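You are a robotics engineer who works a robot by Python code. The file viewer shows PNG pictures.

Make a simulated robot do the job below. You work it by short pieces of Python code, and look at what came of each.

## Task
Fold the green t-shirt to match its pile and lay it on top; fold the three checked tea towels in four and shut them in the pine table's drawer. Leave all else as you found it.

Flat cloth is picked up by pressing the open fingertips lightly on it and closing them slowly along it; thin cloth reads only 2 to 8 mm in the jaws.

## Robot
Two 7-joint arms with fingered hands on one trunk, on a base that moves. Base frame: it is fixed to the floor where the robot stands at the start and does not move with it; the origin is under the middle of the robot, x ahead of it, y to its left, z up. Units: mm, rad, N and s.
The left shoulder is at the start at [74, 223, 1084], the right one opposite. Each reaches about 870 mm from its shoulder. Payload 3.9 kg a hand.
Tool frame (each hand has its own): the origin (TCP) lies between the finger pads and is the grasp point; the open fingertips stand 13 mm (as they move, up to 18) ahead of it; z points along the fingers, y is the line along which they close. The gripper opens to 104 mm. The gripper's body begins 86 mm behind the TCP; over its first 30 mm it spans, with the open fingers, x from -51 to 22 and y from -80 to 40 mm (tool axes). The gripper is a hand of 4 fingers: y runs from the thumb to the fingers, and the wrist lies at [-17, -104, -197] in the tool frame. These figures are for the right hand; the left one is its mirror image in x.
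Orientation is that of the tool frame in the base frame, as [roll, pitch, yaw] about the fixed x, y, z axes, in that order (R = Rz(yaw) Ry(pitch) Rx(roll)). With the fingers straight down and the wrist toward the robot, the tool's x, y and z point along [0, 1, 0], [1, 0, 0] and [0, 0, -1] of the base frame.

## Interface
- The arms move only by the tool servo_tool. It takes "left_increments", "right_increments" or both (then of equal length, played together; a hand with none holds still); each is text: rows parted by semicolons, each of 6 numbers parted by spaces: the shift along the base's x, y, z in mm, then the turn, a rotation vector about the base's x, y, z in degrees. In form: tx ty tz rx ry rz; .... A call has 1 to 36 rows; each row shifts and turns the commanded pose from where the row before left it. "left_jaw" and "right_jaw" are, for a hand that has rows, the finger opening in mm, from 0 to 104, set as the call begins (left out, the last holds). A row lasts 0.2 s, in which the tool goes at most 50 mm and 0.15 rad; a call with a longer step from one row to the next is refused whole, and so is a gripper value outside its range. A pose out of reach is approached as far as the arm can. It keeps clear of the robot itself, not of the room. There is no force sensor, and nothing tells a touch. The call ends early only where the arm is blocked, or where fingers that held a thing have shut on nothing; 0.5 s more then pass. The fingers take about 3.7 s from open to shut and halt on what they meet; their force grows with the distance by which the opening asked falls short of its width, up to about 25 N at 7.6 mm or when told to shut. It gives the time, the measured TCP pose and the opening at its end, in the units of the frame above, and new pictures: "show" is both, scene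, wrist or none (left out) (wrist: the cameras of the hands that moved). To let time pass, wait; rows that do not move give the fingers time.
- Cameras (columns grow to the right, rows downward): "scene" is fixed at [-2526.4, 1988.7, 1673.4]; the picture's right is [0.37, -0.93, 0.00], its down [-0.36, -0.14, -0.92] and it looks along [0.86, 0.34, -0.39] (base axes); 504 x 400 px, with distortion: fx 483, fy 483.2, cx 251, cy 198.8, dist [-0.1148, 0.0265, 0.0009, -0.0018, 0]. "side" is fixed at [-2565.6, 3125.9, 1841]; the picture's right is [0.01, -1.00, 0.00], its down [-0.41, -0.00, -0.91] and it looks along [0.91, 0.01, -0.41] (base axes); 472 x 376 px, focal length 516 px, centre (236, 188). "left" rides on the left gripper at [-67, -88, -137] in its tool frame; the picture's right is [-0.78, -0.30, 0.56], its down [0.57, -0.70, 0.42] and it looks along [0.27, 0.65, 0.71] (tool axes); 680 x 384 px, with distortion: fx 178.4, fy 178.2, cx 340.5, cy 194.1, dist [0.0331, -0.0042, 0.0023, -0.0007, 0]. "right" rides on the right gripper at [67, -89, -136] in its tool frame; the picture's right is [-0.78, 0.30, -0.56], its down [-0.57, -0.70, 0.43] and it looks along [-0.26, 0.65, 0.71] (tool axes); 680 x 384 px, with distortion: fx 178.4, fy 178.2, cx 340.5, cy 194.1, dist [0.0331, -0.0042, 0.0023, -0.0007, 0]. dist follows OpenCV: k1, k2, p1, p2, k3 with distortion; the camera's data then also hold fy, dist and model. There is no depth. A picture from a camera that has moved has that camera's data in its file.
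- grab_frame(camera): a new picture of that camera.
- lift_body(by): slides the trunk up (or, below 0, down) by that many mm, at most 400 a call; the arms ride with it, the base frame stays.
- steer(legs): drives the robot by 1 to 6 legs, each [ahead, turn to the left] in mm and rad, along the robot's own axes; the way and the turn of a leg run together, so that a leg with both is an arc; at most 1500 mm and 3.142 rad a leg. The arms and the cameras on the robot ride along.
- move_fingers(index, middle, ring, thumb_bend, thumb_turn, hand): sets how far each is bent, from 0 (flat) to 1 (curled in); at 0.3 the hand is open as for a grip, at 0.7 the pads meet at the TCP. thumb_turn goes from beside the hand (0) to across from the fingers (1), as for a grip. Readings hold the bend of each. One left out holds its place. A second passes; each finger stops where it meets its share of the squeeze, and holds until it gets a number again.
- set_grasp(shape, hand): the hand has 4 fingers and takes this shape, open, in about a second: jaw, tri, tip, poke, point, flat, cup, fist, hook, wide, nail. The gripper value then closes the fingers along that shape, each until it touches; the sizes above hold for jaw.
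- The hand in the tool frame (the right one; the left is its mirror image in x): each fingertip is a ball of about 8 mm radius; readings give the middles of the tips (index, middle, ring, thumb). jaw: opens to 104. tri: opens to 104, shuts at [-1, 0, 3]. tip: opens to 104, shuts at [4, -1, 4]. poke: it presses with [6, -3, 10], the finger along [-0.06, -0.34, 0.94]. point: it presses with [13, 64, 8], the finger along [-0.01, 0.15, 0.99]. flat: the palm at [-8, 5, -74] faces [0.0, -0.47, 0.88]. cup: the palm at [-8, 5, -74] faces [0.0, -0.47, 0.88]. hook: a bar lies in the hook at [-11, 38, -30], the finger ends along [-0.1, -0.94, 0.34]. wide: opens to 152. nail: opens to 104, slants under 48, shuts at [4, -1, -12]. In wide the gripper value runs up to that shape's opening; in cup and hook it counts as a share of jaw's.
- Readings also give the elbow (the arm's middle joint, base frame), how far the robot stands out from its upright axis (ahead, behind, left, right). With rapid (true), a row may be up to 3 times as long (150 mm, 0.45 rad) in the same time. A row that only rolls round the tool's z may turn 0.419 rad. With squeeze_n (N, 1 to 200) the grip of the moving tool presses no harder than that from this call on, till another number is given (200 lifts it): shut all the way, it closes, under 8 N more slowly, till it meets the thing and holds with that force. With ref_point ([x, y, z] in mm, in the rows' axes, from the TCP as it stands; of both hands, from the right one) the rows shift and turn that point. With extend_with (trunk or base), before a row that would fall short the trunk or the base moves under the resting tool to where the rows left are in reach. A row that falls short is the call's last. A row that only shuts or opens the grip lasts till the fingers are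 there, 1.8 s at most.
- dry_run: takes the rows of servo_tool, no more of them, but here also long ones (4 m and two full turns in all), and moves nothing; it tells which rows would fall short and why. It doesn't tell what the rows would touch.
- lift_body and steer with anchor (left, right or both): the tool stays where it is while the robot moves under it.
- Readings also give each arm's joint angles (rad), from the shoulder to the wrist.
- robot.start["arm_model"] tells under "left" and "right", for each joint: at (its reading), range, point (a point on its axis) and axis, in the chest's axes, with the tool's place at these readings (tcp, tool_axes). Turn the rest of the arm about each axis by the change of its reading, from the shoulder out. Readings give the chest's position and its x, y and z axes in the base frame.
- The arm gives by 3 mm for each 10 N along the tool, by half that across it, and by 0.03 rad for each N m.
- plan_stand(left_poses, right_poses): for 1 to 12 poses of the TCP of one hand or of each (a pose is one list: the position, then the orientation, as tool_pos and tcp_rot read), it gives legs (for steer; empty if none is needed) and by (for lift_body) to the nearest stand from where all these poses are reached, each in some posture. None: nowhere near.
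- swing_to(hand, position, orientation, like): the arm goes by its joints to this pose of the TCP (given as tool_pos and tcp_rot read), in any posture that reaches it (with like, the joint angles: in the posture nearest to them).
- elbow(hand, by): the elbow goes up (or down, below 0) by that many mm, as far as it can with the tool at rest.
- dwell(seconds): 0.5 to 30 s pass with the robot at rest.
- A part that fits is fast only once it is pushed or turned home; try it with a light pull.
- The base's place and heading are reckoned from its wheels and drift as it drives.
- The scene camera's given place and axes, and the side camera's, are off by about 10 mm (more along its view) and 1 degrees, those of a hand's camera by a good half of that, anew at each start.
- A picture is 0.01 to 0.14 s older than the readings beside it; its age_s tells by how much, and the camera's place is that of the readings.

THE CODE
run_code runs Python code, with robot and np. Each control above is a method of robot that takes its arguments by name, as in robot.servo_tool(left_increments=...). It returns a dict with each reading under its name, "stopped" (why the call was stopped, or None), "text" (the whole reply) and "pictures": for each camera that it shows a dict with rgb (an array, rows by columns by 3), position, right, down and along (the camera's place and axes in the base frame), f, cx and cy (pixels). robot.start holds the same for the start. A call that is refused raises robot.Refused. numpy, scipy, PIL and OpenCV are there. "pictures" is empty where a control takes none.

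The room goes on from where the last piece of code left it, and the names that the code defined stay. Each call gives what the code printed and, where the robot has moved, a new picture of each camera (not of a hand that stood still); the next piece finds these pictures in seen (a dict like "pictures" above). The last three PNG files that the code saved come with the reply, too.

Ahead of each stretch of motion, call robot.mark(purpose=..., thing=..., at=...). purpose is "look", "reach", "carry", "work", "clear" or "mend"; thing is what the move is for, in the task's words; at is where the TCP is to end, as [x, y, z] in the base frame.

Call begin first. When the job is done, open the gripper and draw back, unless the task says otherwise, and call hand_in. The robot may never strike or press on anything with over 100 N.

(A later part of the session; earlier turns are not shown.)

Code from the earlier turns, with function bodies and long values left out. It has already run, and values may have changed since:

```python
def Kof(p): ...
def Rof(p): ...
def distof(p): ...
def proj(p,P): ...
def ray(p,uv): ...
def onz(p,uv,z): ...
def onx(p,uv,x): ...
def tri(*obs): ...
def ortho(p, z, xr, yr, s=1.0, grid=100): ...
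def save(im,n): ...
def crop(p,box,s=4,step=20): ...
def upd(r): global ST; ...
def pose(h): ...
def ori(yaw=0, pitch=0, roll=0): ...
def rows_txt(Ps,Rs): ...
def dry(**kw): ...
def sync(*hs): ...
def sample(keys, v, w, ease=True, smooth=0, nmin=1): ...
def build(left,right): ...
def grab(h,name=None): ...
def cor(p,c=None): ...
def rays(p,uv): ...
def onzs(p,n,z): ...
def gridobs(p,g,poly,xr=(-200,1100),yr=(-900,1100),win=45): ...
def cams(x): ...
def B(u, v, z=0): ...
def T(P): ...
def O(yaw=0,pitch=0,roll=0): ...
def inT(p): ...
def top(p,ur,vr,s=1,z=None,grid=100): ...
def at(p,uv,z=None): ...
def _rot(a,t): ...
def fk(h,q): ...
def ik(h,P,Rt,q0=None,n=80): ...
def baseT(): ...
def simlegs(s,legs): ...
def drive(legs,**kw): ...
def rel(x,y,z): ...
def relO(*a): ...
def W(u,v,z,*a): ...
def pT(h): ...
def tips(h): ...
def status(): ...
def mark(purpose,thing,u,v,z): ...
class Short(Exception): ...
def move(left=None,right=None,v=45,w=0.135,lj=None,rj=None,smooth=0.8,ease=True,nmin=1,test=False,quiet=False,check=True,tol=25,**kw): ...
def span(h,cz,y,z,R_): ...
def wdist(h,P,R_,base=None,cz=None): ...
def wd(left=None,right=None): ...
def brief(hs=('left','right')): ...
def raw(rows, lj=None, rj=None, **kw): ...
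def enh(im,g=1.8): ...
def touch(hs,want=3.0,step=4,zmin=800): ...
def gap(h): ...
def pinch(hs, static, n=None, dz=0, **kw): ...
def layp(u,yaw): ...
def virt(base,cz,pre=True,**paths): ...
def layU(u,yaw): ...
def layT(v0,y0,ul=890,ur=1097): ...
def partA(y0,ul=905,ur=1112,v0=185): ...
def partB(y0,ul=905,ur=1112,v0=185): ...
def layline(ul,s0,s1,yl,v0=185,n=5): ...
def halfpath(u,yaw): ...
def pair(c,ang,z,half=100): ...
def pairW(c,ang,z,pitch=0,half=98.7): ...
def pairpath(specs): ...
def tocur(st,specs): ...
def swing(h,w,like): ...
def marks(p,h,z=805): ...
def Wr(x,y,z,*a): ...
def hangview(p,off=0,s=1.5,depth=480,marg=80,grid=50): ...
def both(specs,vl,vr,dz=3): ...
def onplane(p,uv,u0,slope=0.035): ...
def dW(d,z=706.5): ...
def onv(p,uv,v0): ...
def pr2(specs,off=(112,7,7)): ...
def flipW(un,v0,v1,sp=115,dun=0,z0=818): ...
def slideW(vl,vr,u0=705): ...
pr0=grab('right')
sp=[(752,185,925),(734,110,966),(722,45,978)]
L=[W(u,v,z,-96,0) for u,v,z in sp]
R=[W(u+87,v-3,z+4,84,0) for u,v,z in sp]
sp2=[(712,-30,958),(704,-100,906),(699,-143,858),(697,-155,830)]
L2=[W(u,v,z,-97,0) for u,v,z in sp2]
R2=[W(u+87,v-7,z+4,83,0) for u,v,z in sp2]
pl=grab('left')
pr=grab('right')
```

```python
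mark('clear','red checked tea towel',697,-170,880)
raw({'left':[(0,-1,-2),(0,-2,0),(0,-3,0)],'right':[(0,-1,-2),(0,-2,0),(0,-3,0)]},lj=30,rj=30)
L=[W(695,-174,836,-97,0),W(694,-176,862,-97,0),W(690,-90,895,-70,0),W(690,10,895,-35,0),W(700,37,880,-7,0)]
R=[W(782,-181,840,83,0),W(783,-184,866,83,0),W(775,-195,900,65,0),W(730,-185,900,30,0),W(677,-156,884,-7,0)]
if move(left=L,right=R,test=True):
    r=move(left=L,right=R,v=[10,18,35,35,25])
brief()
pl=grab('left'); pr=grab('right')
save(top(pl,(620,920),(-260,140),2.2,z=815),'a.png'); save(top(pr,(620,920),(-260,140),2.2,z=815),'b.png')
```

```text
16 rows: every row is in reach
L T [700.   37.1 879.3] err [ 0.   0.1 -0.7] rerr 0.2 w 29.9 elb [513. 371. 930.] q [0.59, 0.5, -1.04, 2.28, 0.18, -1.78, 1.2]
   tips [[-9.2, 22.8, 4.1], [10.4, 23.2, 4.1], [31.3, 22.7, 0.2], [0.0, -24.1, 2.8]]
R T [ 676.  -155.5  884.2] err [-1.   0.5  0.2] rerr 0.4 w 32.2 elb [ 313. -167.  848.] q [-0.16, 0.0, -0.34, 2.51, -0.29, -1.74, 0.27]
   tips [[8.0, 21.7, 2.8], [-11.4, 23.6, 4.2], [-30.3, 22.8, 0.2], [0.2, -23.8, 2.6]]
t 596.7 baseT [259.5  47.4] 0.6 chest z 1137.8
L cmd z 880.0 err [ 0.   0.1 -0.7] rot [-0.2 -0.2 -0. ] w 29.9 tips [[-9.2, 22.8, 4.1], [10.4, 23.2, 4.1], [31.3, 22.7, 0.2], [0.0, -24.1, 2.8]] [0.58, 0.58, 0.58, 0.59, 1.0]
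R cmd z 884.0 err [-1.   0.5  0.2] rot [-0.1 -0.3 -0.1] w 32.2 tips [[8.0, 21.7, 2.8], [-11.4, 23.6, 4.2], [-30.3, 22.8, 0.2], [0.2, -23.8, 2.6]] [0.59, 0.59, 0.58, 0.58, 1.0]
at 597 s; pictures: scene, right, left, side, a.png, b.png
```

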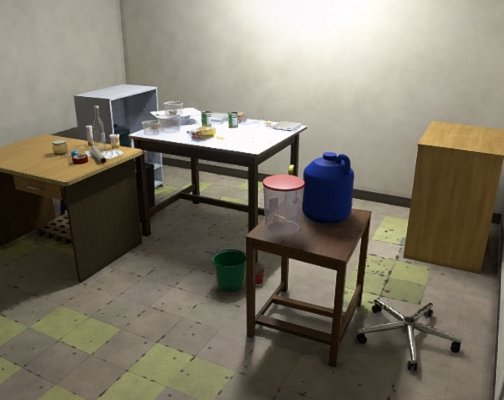

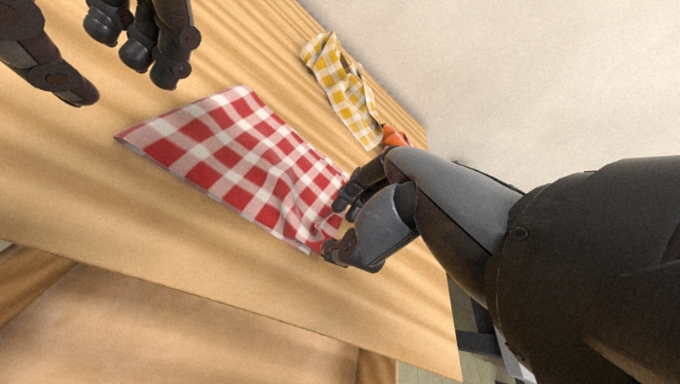

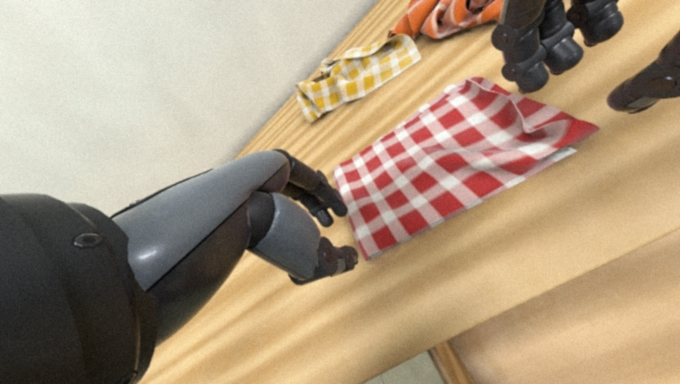

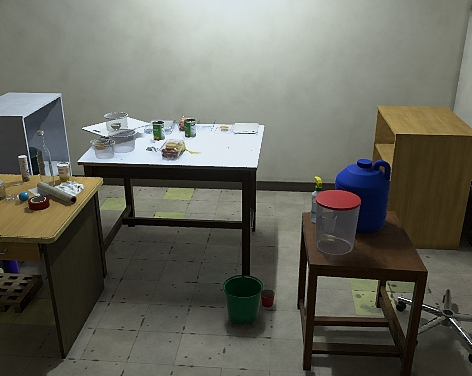

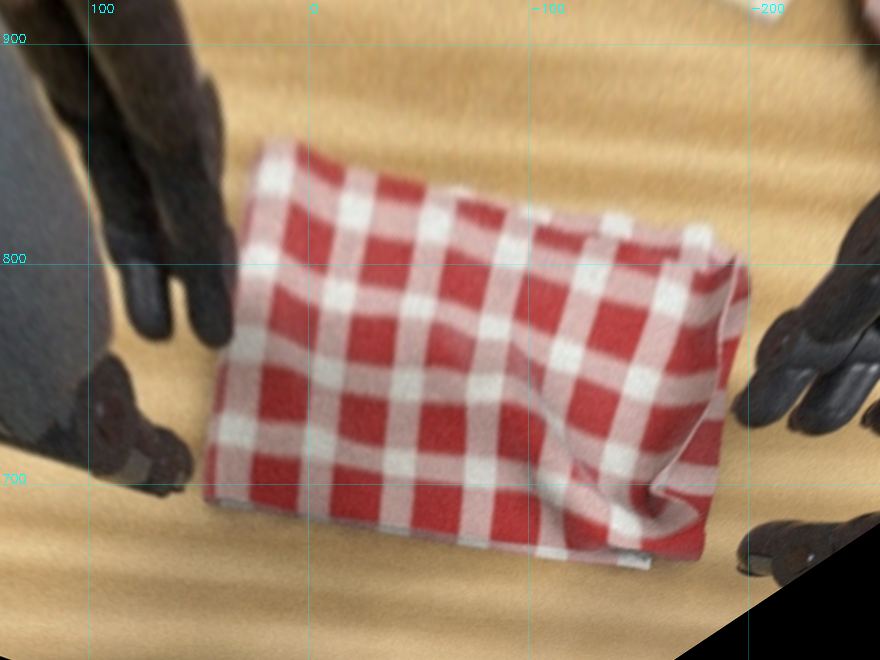

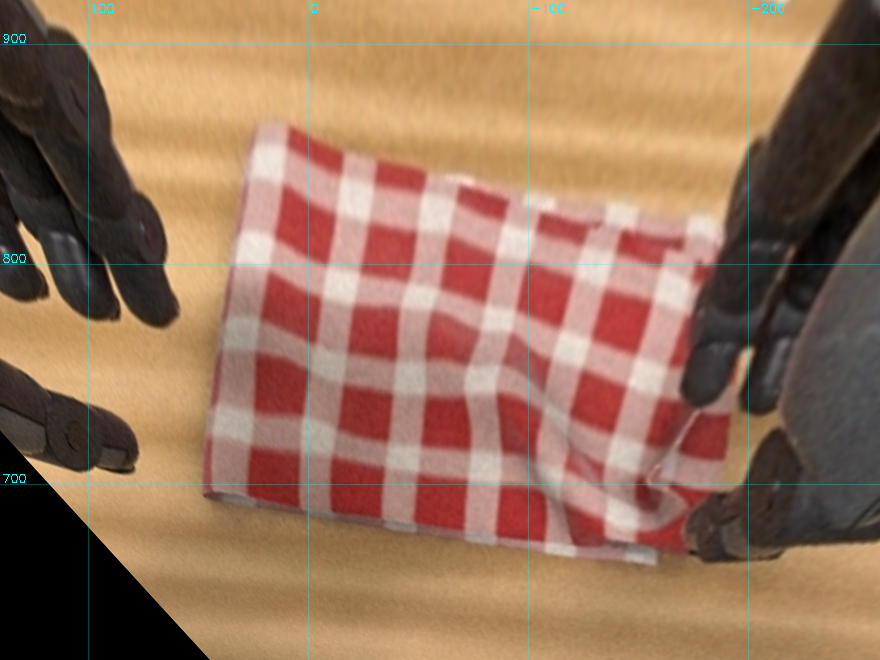

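```python
mark('reach','red checked tea towel',700,37,880)
upd(robot.lift_body(by=64,anchor='both')); sync()
r=drive([[-95,0]],anchor='both')
status()
pl=grab('left'); pr=grab('right')
save(top(pl,(620,920),(-260,140),2.2,z=810),'a.png'); save(top(pr,(620,920),(-260,140),2.2,z=810),'b.png')
```

```text
steer None baseT [165.6  44.1] 0.3037351556525236 out [600.0, 240.0, 380.0, 280.0]
L T [701.9  36.9 879.3] err [0. 0. 0.] rerr 0.0 w 29.9 elb [ 434.  366. 1005.] q [0.66, 0.5, -1.03, 1.92, 0.23, -1.46, 1.14]
   tips [[-9.2, 22.8, 4.1], [10.4, 23.2, 4.1], [31.3, 22.7, 0.2], [0.0, -24.1, 2.8]]
R T [ 677.2 -155.2  883.4] err [0. 0. 0.] rerr 0.0 w 32.2 elb [ 267. -172.  912.] q [0.0, 0.01, -0.23, 2.13, -0.21, -1.52, 0.31]
   tips [[8.0, 21.7, 2.8], [-11.4, 23.6, 4.2], [-30.3, 22.8, 0.2], [0.2, -23.8, 2.6]]
t 600.9 baseT [165.6  44.1] 0.3 chest z 1201.4
at 601 s; pictures: scene, side, a.png, b.png
```

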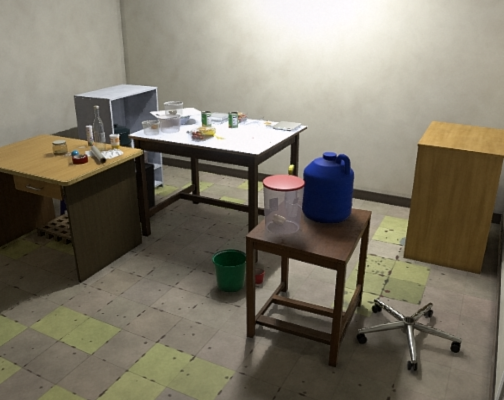

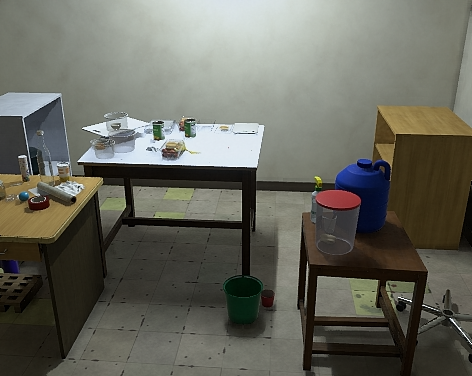

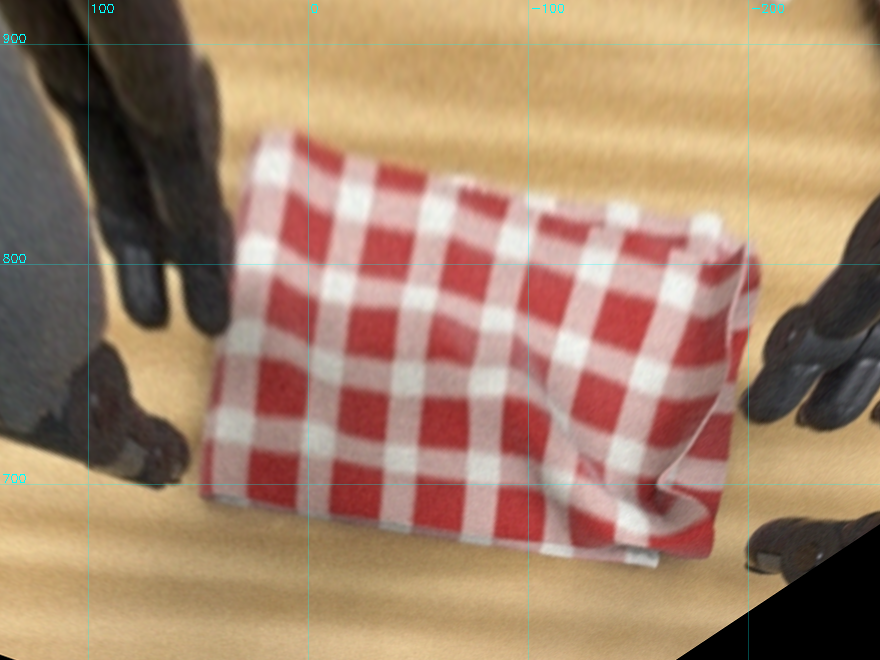

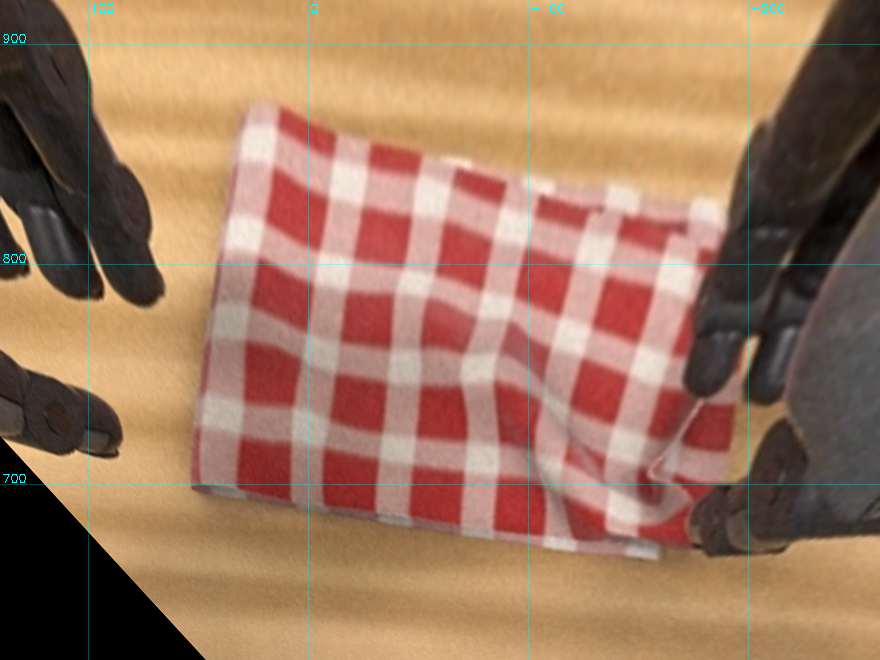

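```python
def stowW(sp,vc,half=80,ang=-2,spl=12,dzr=5):
    L=[];R=[]
    for u,z,p in sp:
        a=np.radians(ang)
        L.append(W(u-half*np.sin(a),vc+half*np.cos(a),z,ang-spl,p)); R.append(W(u+half*np.sin(a),vc-half*np.cos(a),z+dzr,ang+spl,p))
    return L,R
L0=[W(706,22,850,-20,10),W(706,20,828,-20,10)]; R0=[W(681,-140,855,4,10),W(681,-138,833,4,10)]
La,Ra=stowW([(700,880,8)],-62,ang=-9); Lb,Rb_=stowW([(650,965,4)],-90,ang=-5)
Lc,Rc=stowW([(570,940,0),(552,830,0),(548,797,0),(515,785,0),(480,752,-3),(445,712,-7),(424,686,-10)],-150)
ok=move(left=L0+La+Lb+Lc,right=R0+Ra+Rb_+Rc,test=True)
if ok:
    mark('reach','red checked tea towel',706,20,817)
    move(left=L0,right=R0,v=[20,14],lj=34,rj=34)
    pl=grab('left'); pr=grab('right')
    save(crop(marks(pl,'left'),(290,170,450,330),5),'a.png'); save(crop(marks(pr,'right'),(230,170,390,330),5),'b.png')
```

```text
17 rows: right hand would fall short: row 9, 10 (row 9: the arm would meet the robot's body; short by 15.0 mm and 0.017 rad; another posture of the arm reaches the last pose; with extend_with the robot looks for a place from which the rows are in reach)
at 601 s; pictures: scene, side
```

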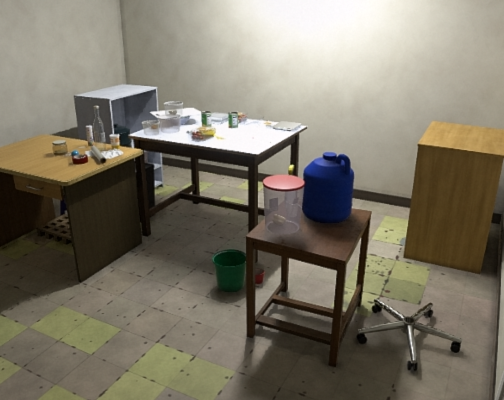

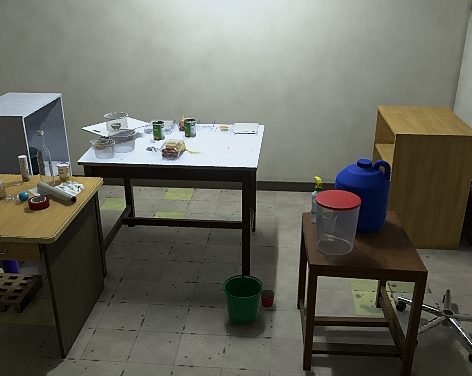

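```python
mark('reach','red checked tea towel',681,-138,823)
upd(robot.elbow(hand='right',by=70)); sync(); status()
ok=move(left=L0+La+Lb+Lc,right=R0+Ra+Rb_+Rc,test=True)
if ok:
    move(left=L0,right=R0,v=[20,14],lj=34,rj=34)
    pl=grab('left'); pr=grab('right')
    save(crop(marks(pl,'left'),(290,170,450,330),5),'a.png'); save(crop(marks(pr,'right'),(230,170,390,330),5),'b.png')
```

```text
L T [701.7  36.8 879.2] err [0. 0. 0.] rerr 0.0 w 29.9 elb [ 434.  366. 1005.] q [0.65, 0.5, -1.03, 1.92, 0.23, -1.46, 1.14]
   tips [[-9.2, 22.8, 4.1], [10.4, 23.2, 4.1], [31.3, 22.7, 0.2], [0.0, -24.1, 2.8]]
R T [ 677.4 -155.5  883.6] err [0. 0. 0.] rerr 0.0 w 32.2 elb [ 300. -355.  980.] q [0.12, 0.72, -0.51, 2.22, 0.18, -1.46, 0.93]
   tips [[8.0, 21.7, 2.8], [-11.4, 23.6, 4.2], [-30.3, 22.8, 0.2], [0.2, -23.8, 2.6]]
t 602.4 baseT [165.8  44.1] 0.3 chest z 1201.3
17 rows: right hand would fall short: row 9, 10 (row 9: the arm would meet the robot's body; short by 15.0 mm and 0.017 rad; another posture of the arm reaches the last pose; with extend_with the robot looks for a place from which the rows are in reach)
at 602 s; pictures: scene, side
```

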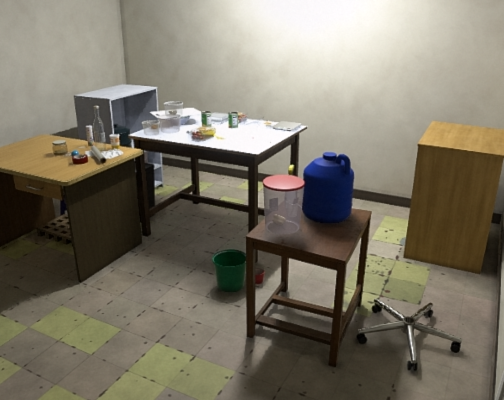

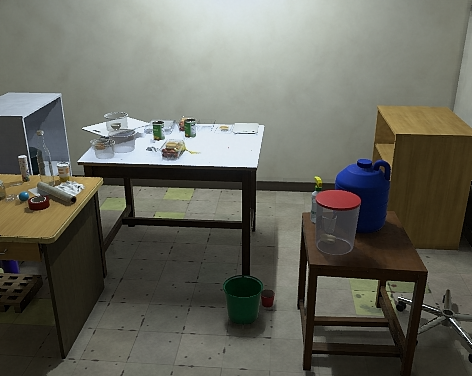

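```python
for vc in (-100,-150,-200):
  for spl in (12,20):
    for p0 in (0,-10):
        Lc,Rc=stowW([(570,940,p0),(552,830,p0),(548,797,p0),(515,785,p0),(480,752,-5),(445,712,-7),(424,686,-10)],vc,spl=spl)
        print(vc,spl,p0,end=' '); move(left=L0+La+Lb+Lc,right=R0+Ra+Rb_+Rc,test=True)
```

```text
-100 12 0 17 rows: right hand would fall short: row 9, 10 (row 9: the arm would meet the robot's body; short by 18.0 mm and 0.017 rad; another posture of the arm reaches the last pose; with extend_with the robot looks for a place from which the rows are in reach)
-100 12 -10 17 rows: every row is in reach
-100 20 0 17 rows: right hand would fall short: row 9, 10 (row 9: the arm would meet the robot's body; short by 17.0 mm and 0.052 rad; another posture of the arm reaches the last pose; with extend_with the robot looks for a place from which the rows are in reach)
-100 20 -10 17 rows: every row is in reach
-150 12 0 17 rows: right hand would fall short: row 9, 10 (row 9: the arm would meet the robot's body; short by 15.0 mm and 0.017 rad; another posture of the arm reaches the last pose; with extend_with the robot looks for a place from which the rows are in reach)
-150 12 -10 17 rows: every row is in reach
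-150 20 0 17 rows: right hand would fall short: row 9, 10 (row 9: the arm would meet the robot's body; short by 9.0 mm and 0.017 rad; another posture of the arm reaches the last pose; with extend_with the robot looks for a place from which the rows are in reach)
-150 20 -10 17 rows: every row is in reach
-200 12 0 18 rows: every row is in reach
-200 12 -10 18 rows: every row is in reach
-200 20 0 18 rows: every row is in reach
-200 20 -10 18 rows: every row is in reach
at 602 s; pictures: scene, side
```

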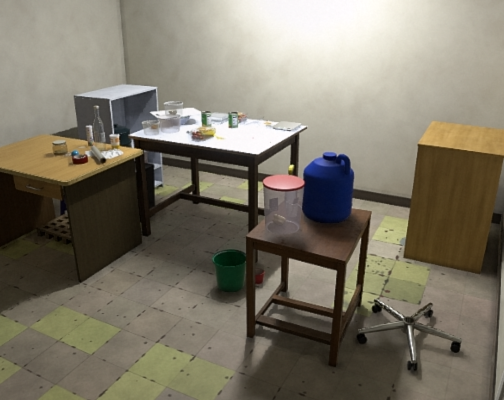

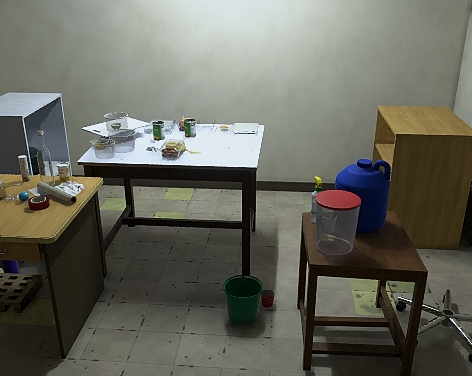

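```python
mark('reach','red checked tea towel',706,20,817)
move(left=L0,right=R0,v=[20,14],lj=34,rj=34)
pl=grab('left'); pr=grab('right')
save(crop(marks(pl,'left'),(290,170,450,330),5),'a.png'); save(crop(marks(pr,'right'),(230,170,390,330),5),'b.png')
```

```text
L T [706.3  20.2 828.4] err [0.3 0.2 0.4] rerr 0.3 w 33.3 elb [408. 384. 993.] q [0.57, 0.55, -1.13, 1.85, 0.04, -1.07, 1.08]
   tips [[-8.7, 24.9, 3.6], [11.0, 25.1, 3.9], [32.0, 24.5, 1.2], [0.0, -25.9, 3.1]]
R T [ 680.8 -137.5  832.8] err [-0.2  0.5 -0.2] rerr 0.4 w 35.1 elb [ 259. -358.  976.] q [-0.02, 0.74, -0.59, 2.13, 0.0, -1.04, 0.86]
   tips [[8.9, 24.3, 3.4], [-11.3, 25.0, 3.9], [-32.1, 25.2, 0.5], [0.6, -25.4, 2.6]]
t 603.9 baseT [165.8  44.1] 0.3 chest z 1201.3
at 604 s; pictures: scene, right, left, side, a.png, b.png
```

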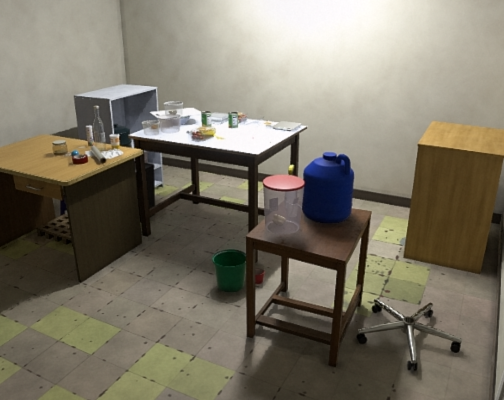

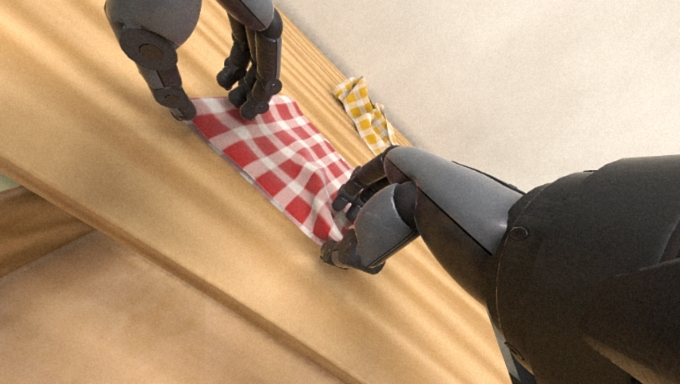

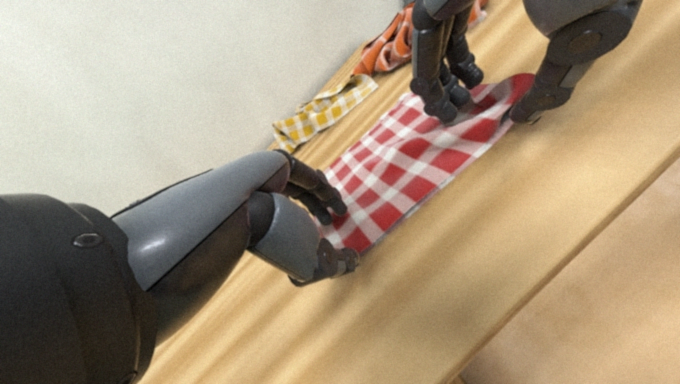

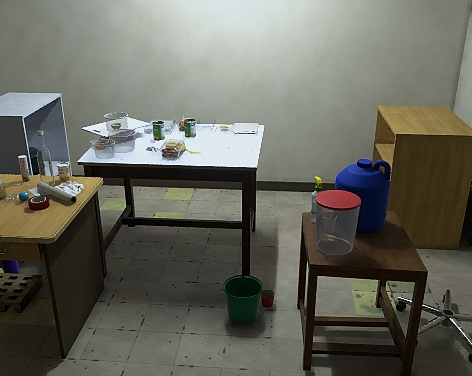

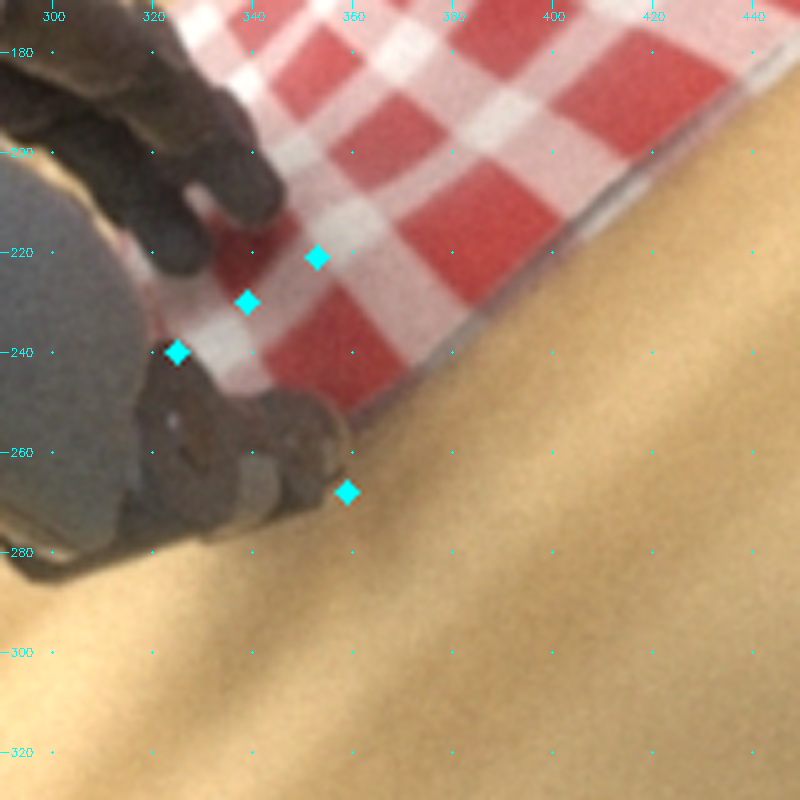

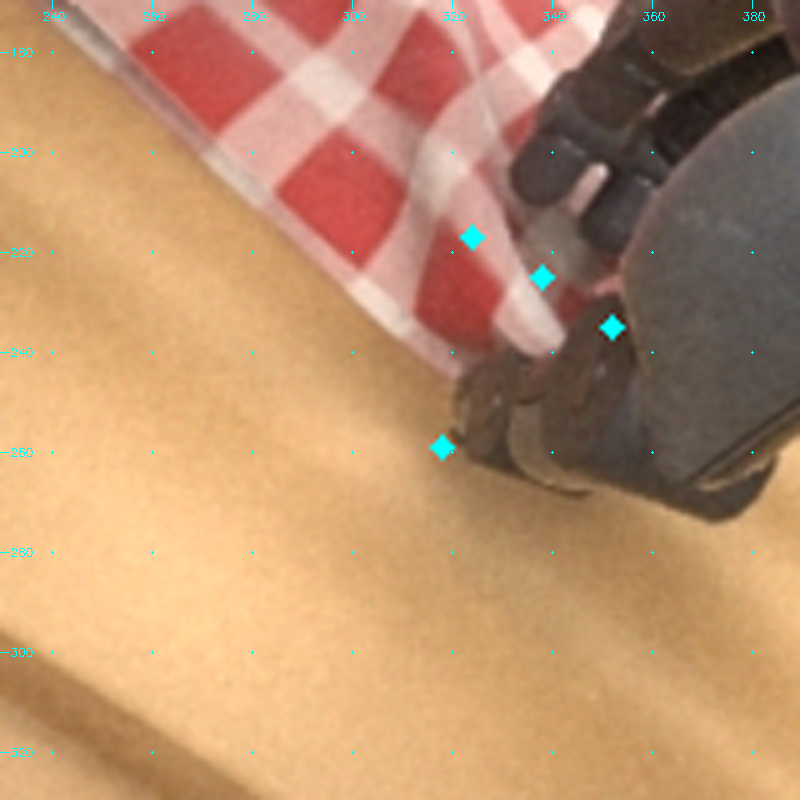

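```python
r=touch(['left','right'],want=4)
r=pinch(['left','right'],static='fingers')
print(gap('left'),gap('right'),pT('left'),pT('right'))
mark('carry','red checked tea towel',715,15,885)
raw({'left':[(0,0,8),(0,0,14),(0,0,20),(0,0,24)],'right':[(0,0,8),(0,0,14),(0,0,20),(0,0,24)]})
brief(); print(gap('left'),gap('right'),pT('left'),pT('right'))
pl=grab('left'); pr=grab('right')
save(crop(pl,(290,50,590,330),3),'a.png'); save(crop(pr,(110,50,410,330),3),'b.png')
```

```text
L cmd z 812.0 err [-1.2 -0.   4.7] rot [-0.2  0.2 -0.1] w 35.1 tips [[-8.7, 24.9, 3.6], [11.0, 25.1, 3.9], [32.0, 24.5, 1.2], [0.4, -24.2, 2.2]] [0.57, 0.57, 0.57, 0.56, 1.0]
R cmd z 817.0 err [-1.7  1.4  5.1] rot [ 0.2 -0.   0.4] w 33.3 tips [[8.9, 24.3, 3.4], [-11.3, 25.0, 3.9], [-32.1, 25.2, 0.5], [-1.0, -24.0, 3.0]] [0.58, 0.57, 0.57, 0.58, 1.0]
L cmd z 812.0 err [-0.6 -0.2  3.6] rot [-0.1 -0.3 -0.2] w 0.0 tips [[-7.2, 4.9, 3.3], [10.3, 4.3, 5.2], [28.8, -0.8, -0.2], [-0.4, -10.6, 2.6]] [0.7, 0.7, 0.72, 0.7, 1.0]
R cmd z 817.0 err [-0.9  1.4  4.1] rot [-0.  -0.3  0.4] w 0.0 tips [[6.9, 3.7, 3.9], [-11.7, 5.2, 4.2], [-28.4, -0.3, 0.3], [-0.3, -9.6, 4.3]] [0.69, 0.7, 0.72, 0.7, 1.0]
gap {'left': (15.5, 14.9), 'right': (13.3, 14.8)}
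(15.5, 14.9) (13.3, 14.8) [720.9  14.1 815.6] [ 696.6 -135.4  821.1]
L cmd z 878.0 err [-1.2 -0.7  0.3] rot [-0.1 -0.2 -0.1] w 0.0 tips [[-6.4, 6.4, 3.9], [10.3, 4.3, 5.2], [28.8, -0.8, -0.2], [-0.4, -10.6, 2.6]] [0.7, 0.7, 0.72, 0.7, 1.0]
R cmd z 883.0 err [-0.6  0.2 -1.4] rot [0.1 0.1 0.4] w 0.0 tips [[6.9, 3.7, 3.9], [-11.7, 5.2, 4.2], [-28.4, -0.3, 0.3], [-1.1, -9.1, 4.5]] [0.69, 0.7, 0.72, 0.7, 1.0]
(17.0, 14.9) (12.8, 14.3) [720.3  13.7 878.3] [ 696.9 -136.6  881.6]
at 611 s; pictures: scene, right, left, side, a.png, b.png
```

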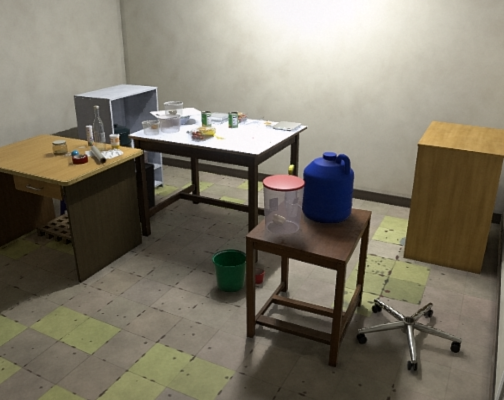

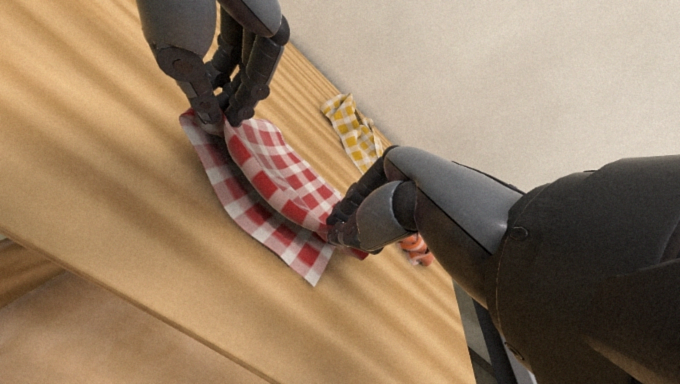

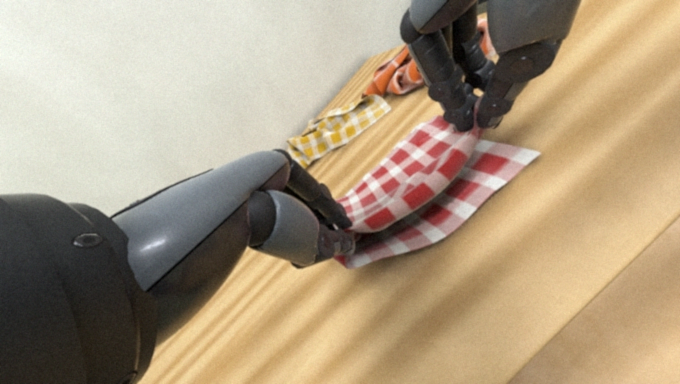

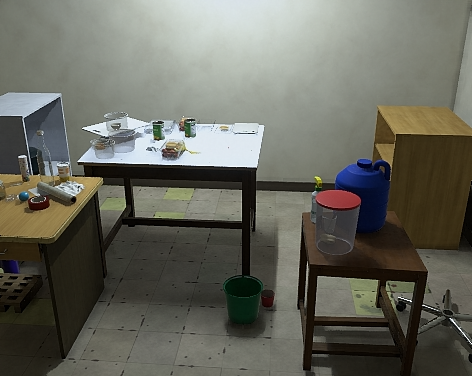

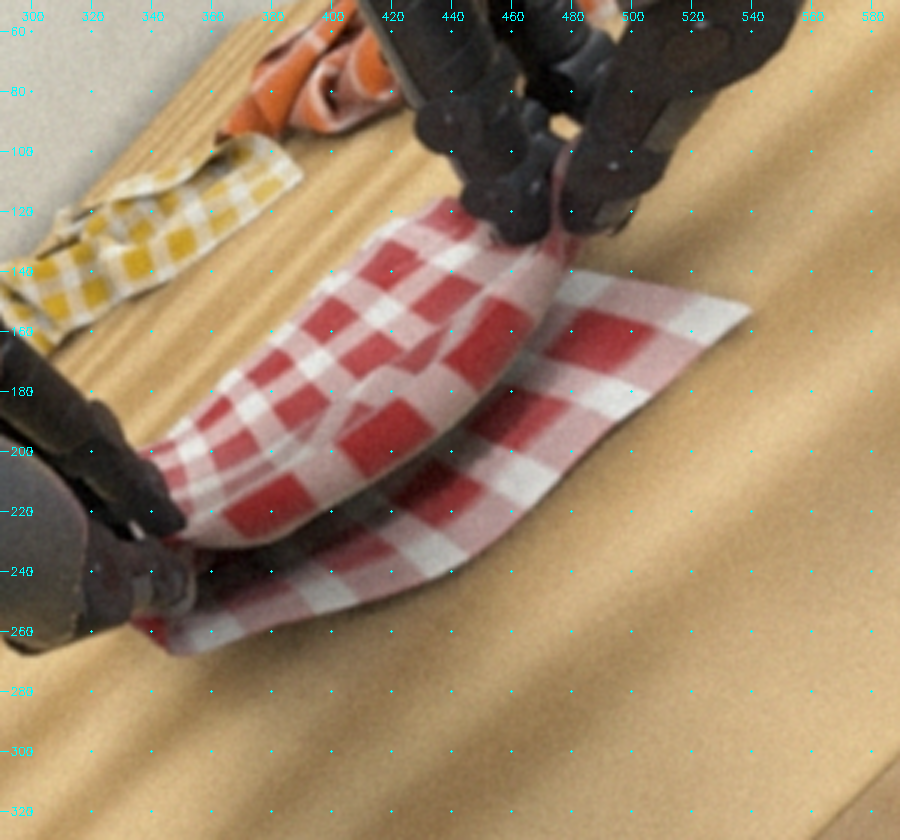

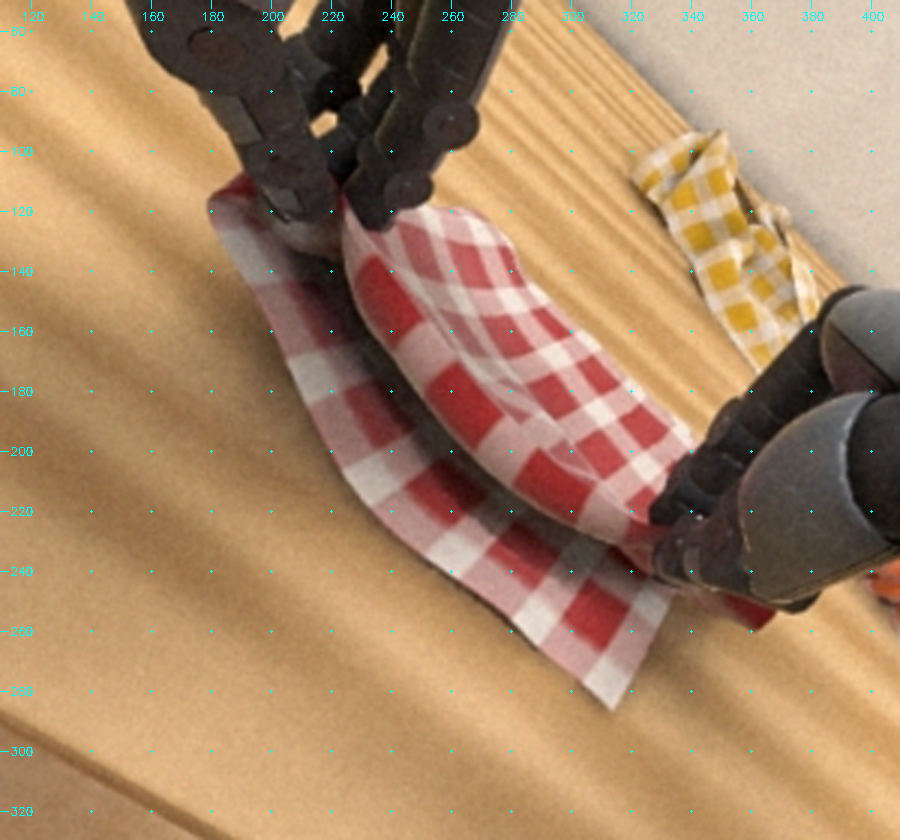

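```python
for nm,a,b in [('corner',(540,153),(314,286)),('w1',(497,183),(289,258)),('w2',(466,211),(258,238)),('w3',(436,237),(231,208)),('w4',(397,250),(214,175)),('w5',(358,262),(196,139))]:
    print(nm,tri((inT(pl),a),(inT(pr),b)))
save(top(pl,(620,920),(-260,140),2.2,z=806),'a.png'); save(top(pr,(620,920),(-260,140),2.2,z=806),'b.png')
```

```text
corner (array([ 668. , -160.8,  812.6]), array([1.1, 1.1]))
w1 (array([ 678.1, -121.6,  812.1]), array([1.6, 1.6]))
w2 (array([679.8, -83.1, 812.3]), array([0.2, 0.2]))
w3 (array([681. , -44.8, 825.2]), array([2., 2.]))
w4 (array([697. , -12.1, 830.9]), array([1.7, 1.7]))
w5 (array([716. ,  24.1, 837.1]), array([1.1, 1.1]))
at 611 s; pictures: a.png, b.png
```

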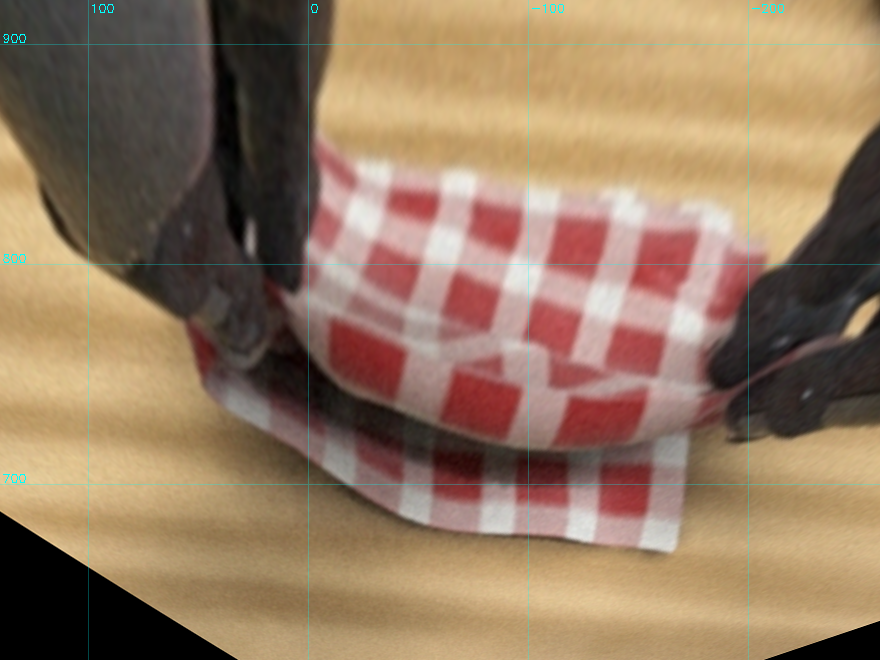

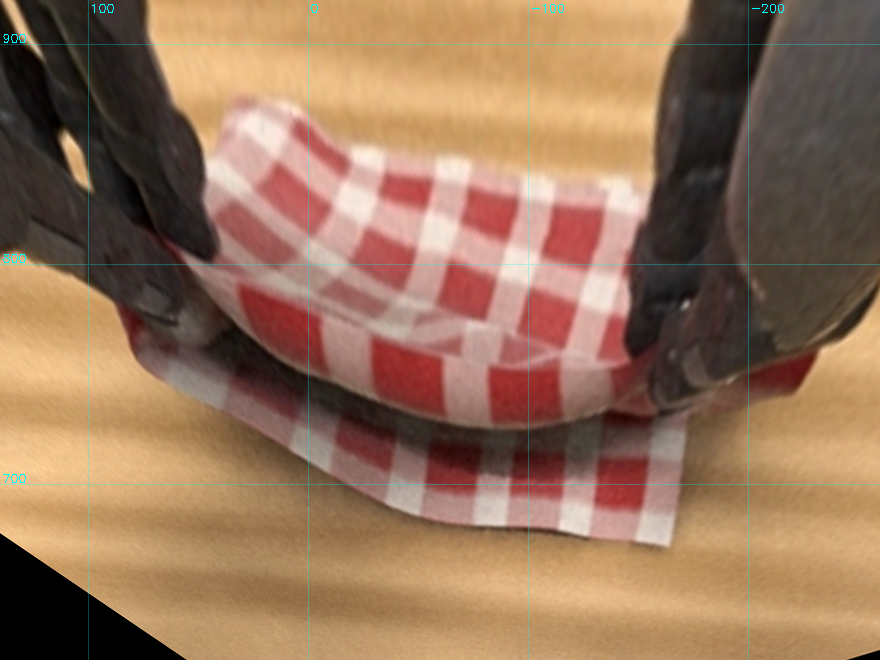

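```python
mark('mend','red checked tea towel',603,0,815)
move(left=[W(721,14,845),W(721,14,820)],right=[W(697,-136,850),W(697,-136,826)],v=[22,12])
r=touch(['left','right'],want=2.5)
raw({'left':[(-6,0,0),(-12,-1,0),(-14,-2,0),(-14,-2,0),(-9,-1,0)],'right':[(-5,0,0),(-10,-1,0),(-12,-2,0),(-12,-2,0),(-7,-1,0)]})
brief(); print(pT('left'),pT('right'))
pl=grab('left'); pr=grab('right')
save(top(pl,(560,860),(-260,140),2.2,z=806),'a.png'); save(top(pr,(560,860),(-260,140),2.2,z=806),'b.png')
```

```text
L T [719.5  12.9 821.6] err [-1.5 -1.1  1.6] rerr 0.2 w 0.0 elb [416. 374. 994.] q [0.59, 0.52, -1.14, 1.77, 0.04, -1.04, 1.08]
   tips [[-6.4, 6.4, 3.9], [10.3, 4.3, 5.2], [28.8, -0.8, -0.2], [-0.4, -10.6, 2.6]]
R T [ 696.4 -135.4  826.5] err [-0.6  0.6  0.5] rerr 0.3 w 0.0 elb [ 271. -352.  973.] q [0.02, 0.71, -0.6, 2.07, 0.01, -1.02, 0.85]
   tips [[6.9, 3.7, 3.9], [-11.7, 5.2, 4.2], [-28.4, -0.3, 0.3], [-1.1, -9.1, 4.5]]
t 612.6 baseT [165.8  44.1] 0.3 chest z 1201.6
L cmd z 820.0 err [-2.  -0.7  1.5] rot [-0.1 -0.2 -0.1] w 0.0 tips [[-6.4, 6.4, 3.9], [10.3, 4.3, 5.2], [28.8, -0.8, -0.2], [-0.4, -10.6, 2.6]] [0.7, 0.7, 0.72, 0.7, 1.0]
R cmd z 822.0 err [-1.   0.8  3.2] rot [-0.  -0.3  0.3] w 0.0 tips [[6.9, 3.7, 3.9], [-11.7, 5.2, 4.2], [-28.4, -0.3, 0.3], [-1.1, -9.1, 4.5]] [0.69, 0.7, 0.72, 0.7, 1.0]
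L cmd z 820.0 err [-1.8  0.2  1.3] rot [-0.1 -0.2 -0. ] w 0.0 tips [[-6.4, 6.4, 3.9], [10.3, 4.3, 5.2], [28.8, -0.8, -0.2], [-0.4, -10.6, 2.6]] [0.7, 0.7, 0.72, 0.7, 1.0]
R cmd z 822.0 err [-0.   1.4  1.9] rot [ 0.1 -0.4  0.3] w 0.0 tips [[6.9, 3.7, 3.9], [-11.7, 5.2, 4.2], [-28.4, -0.3, 0.3], [-1.1, -9.1, 4.5]] [0.69, 0.7, 0.72, 0.7, 1.0]
[664.2   8.2 821.3] [ 651.  -140.6  823.9]
at 615 s; pictures: scene, right, left, side, a.png, b.png
```

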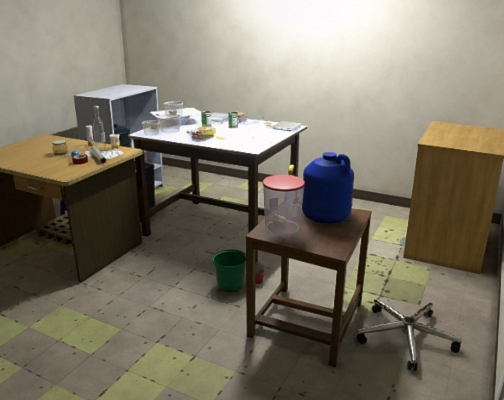

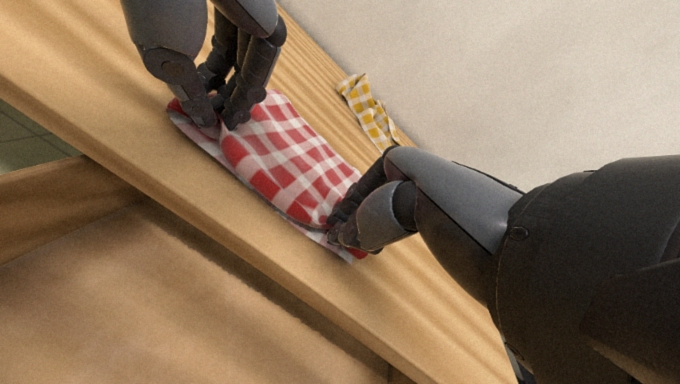

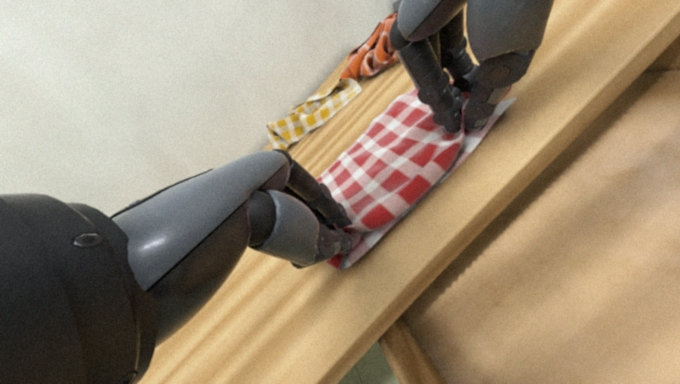

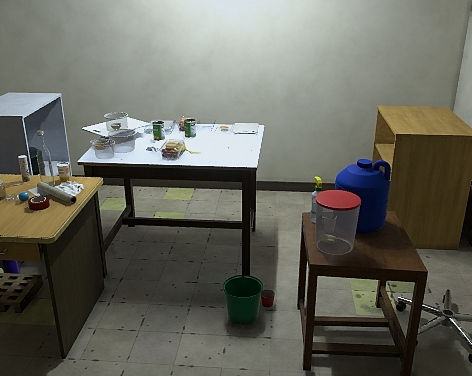

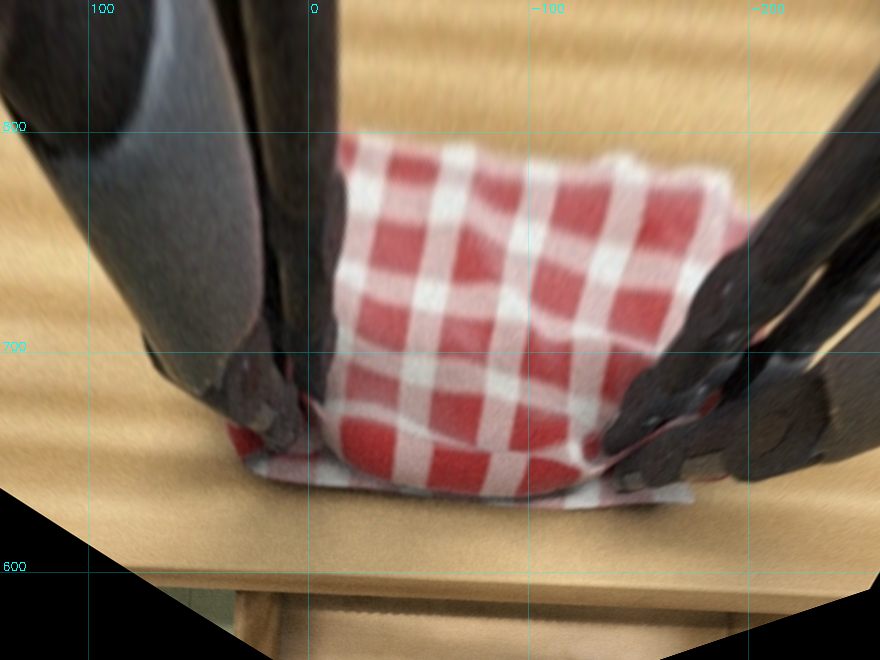

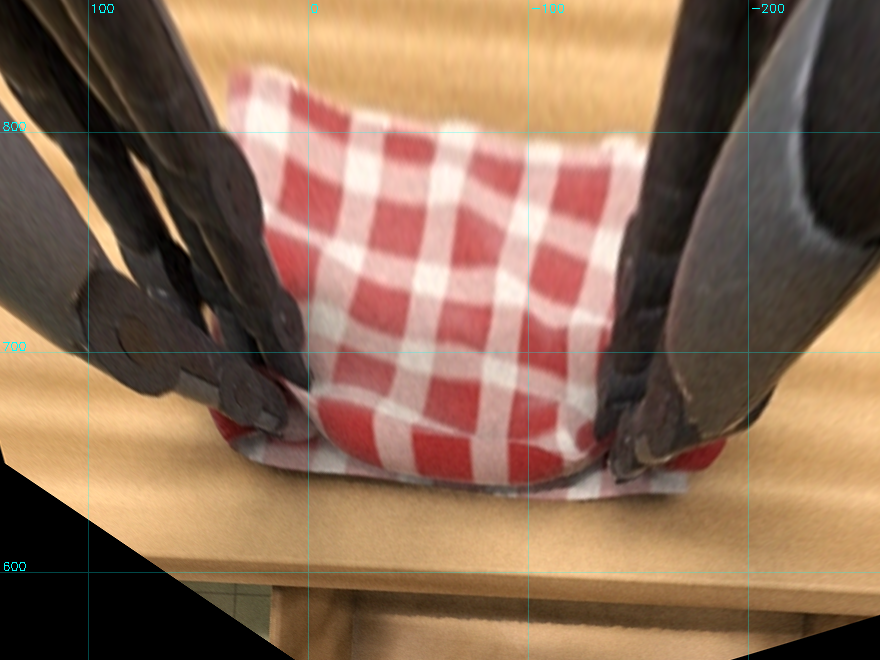

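```python
mark('mend','red checked tea towel',606,0,819)
raw({'left':[(-7,0,-2),(-14,-1,0),(-15,-1,0),(-15,-1,0),(-9,0,0)],'right':[(-6,0,0),(-12,-1,0),(-13,-1,0),(-12,-1,0),(-7,0,0)]})
brief(); print(pT('left'),pT('right'))
pl=grab('left'); pr=grab('right')
save(top(pl,(520,820),(-260,140),2.2,z=806),'a.png'); save(top(pr,(520,820),(-260,140),2.2,z=806),'b.png')
```

```text
L cmd z 818.0 err [-0.9 -0.2  0.5] rot [-0.  -0.1 -0.1] w 0.0 tips [[-6.4, 6.4, 3.9], [10.3, 4.3, 5.2], [28.8, -0.8, -0.2], [-0.4, -10.6, 2.6]] [0.7, 0.7, 0.72, 0.7, 1.0]
R cmd z 822.0 err [0.2 0.5 1.7] rot [-0.  -0.3  0.3] w 0.0 tips [[6.9, 3.7, 3.9], [-11.7, 5.2, 4.2], [-28.4, -0.3, 0.3], [-1.1, -9.1, 4.5]] [0.69, 0.7, 0.72, 0.7, 1.0]
[605.1   4.8 818.5] [ 601.2 -144.5  823.7]
at 616 s; pictures: scene, right, left, side, a.png, b.png
```

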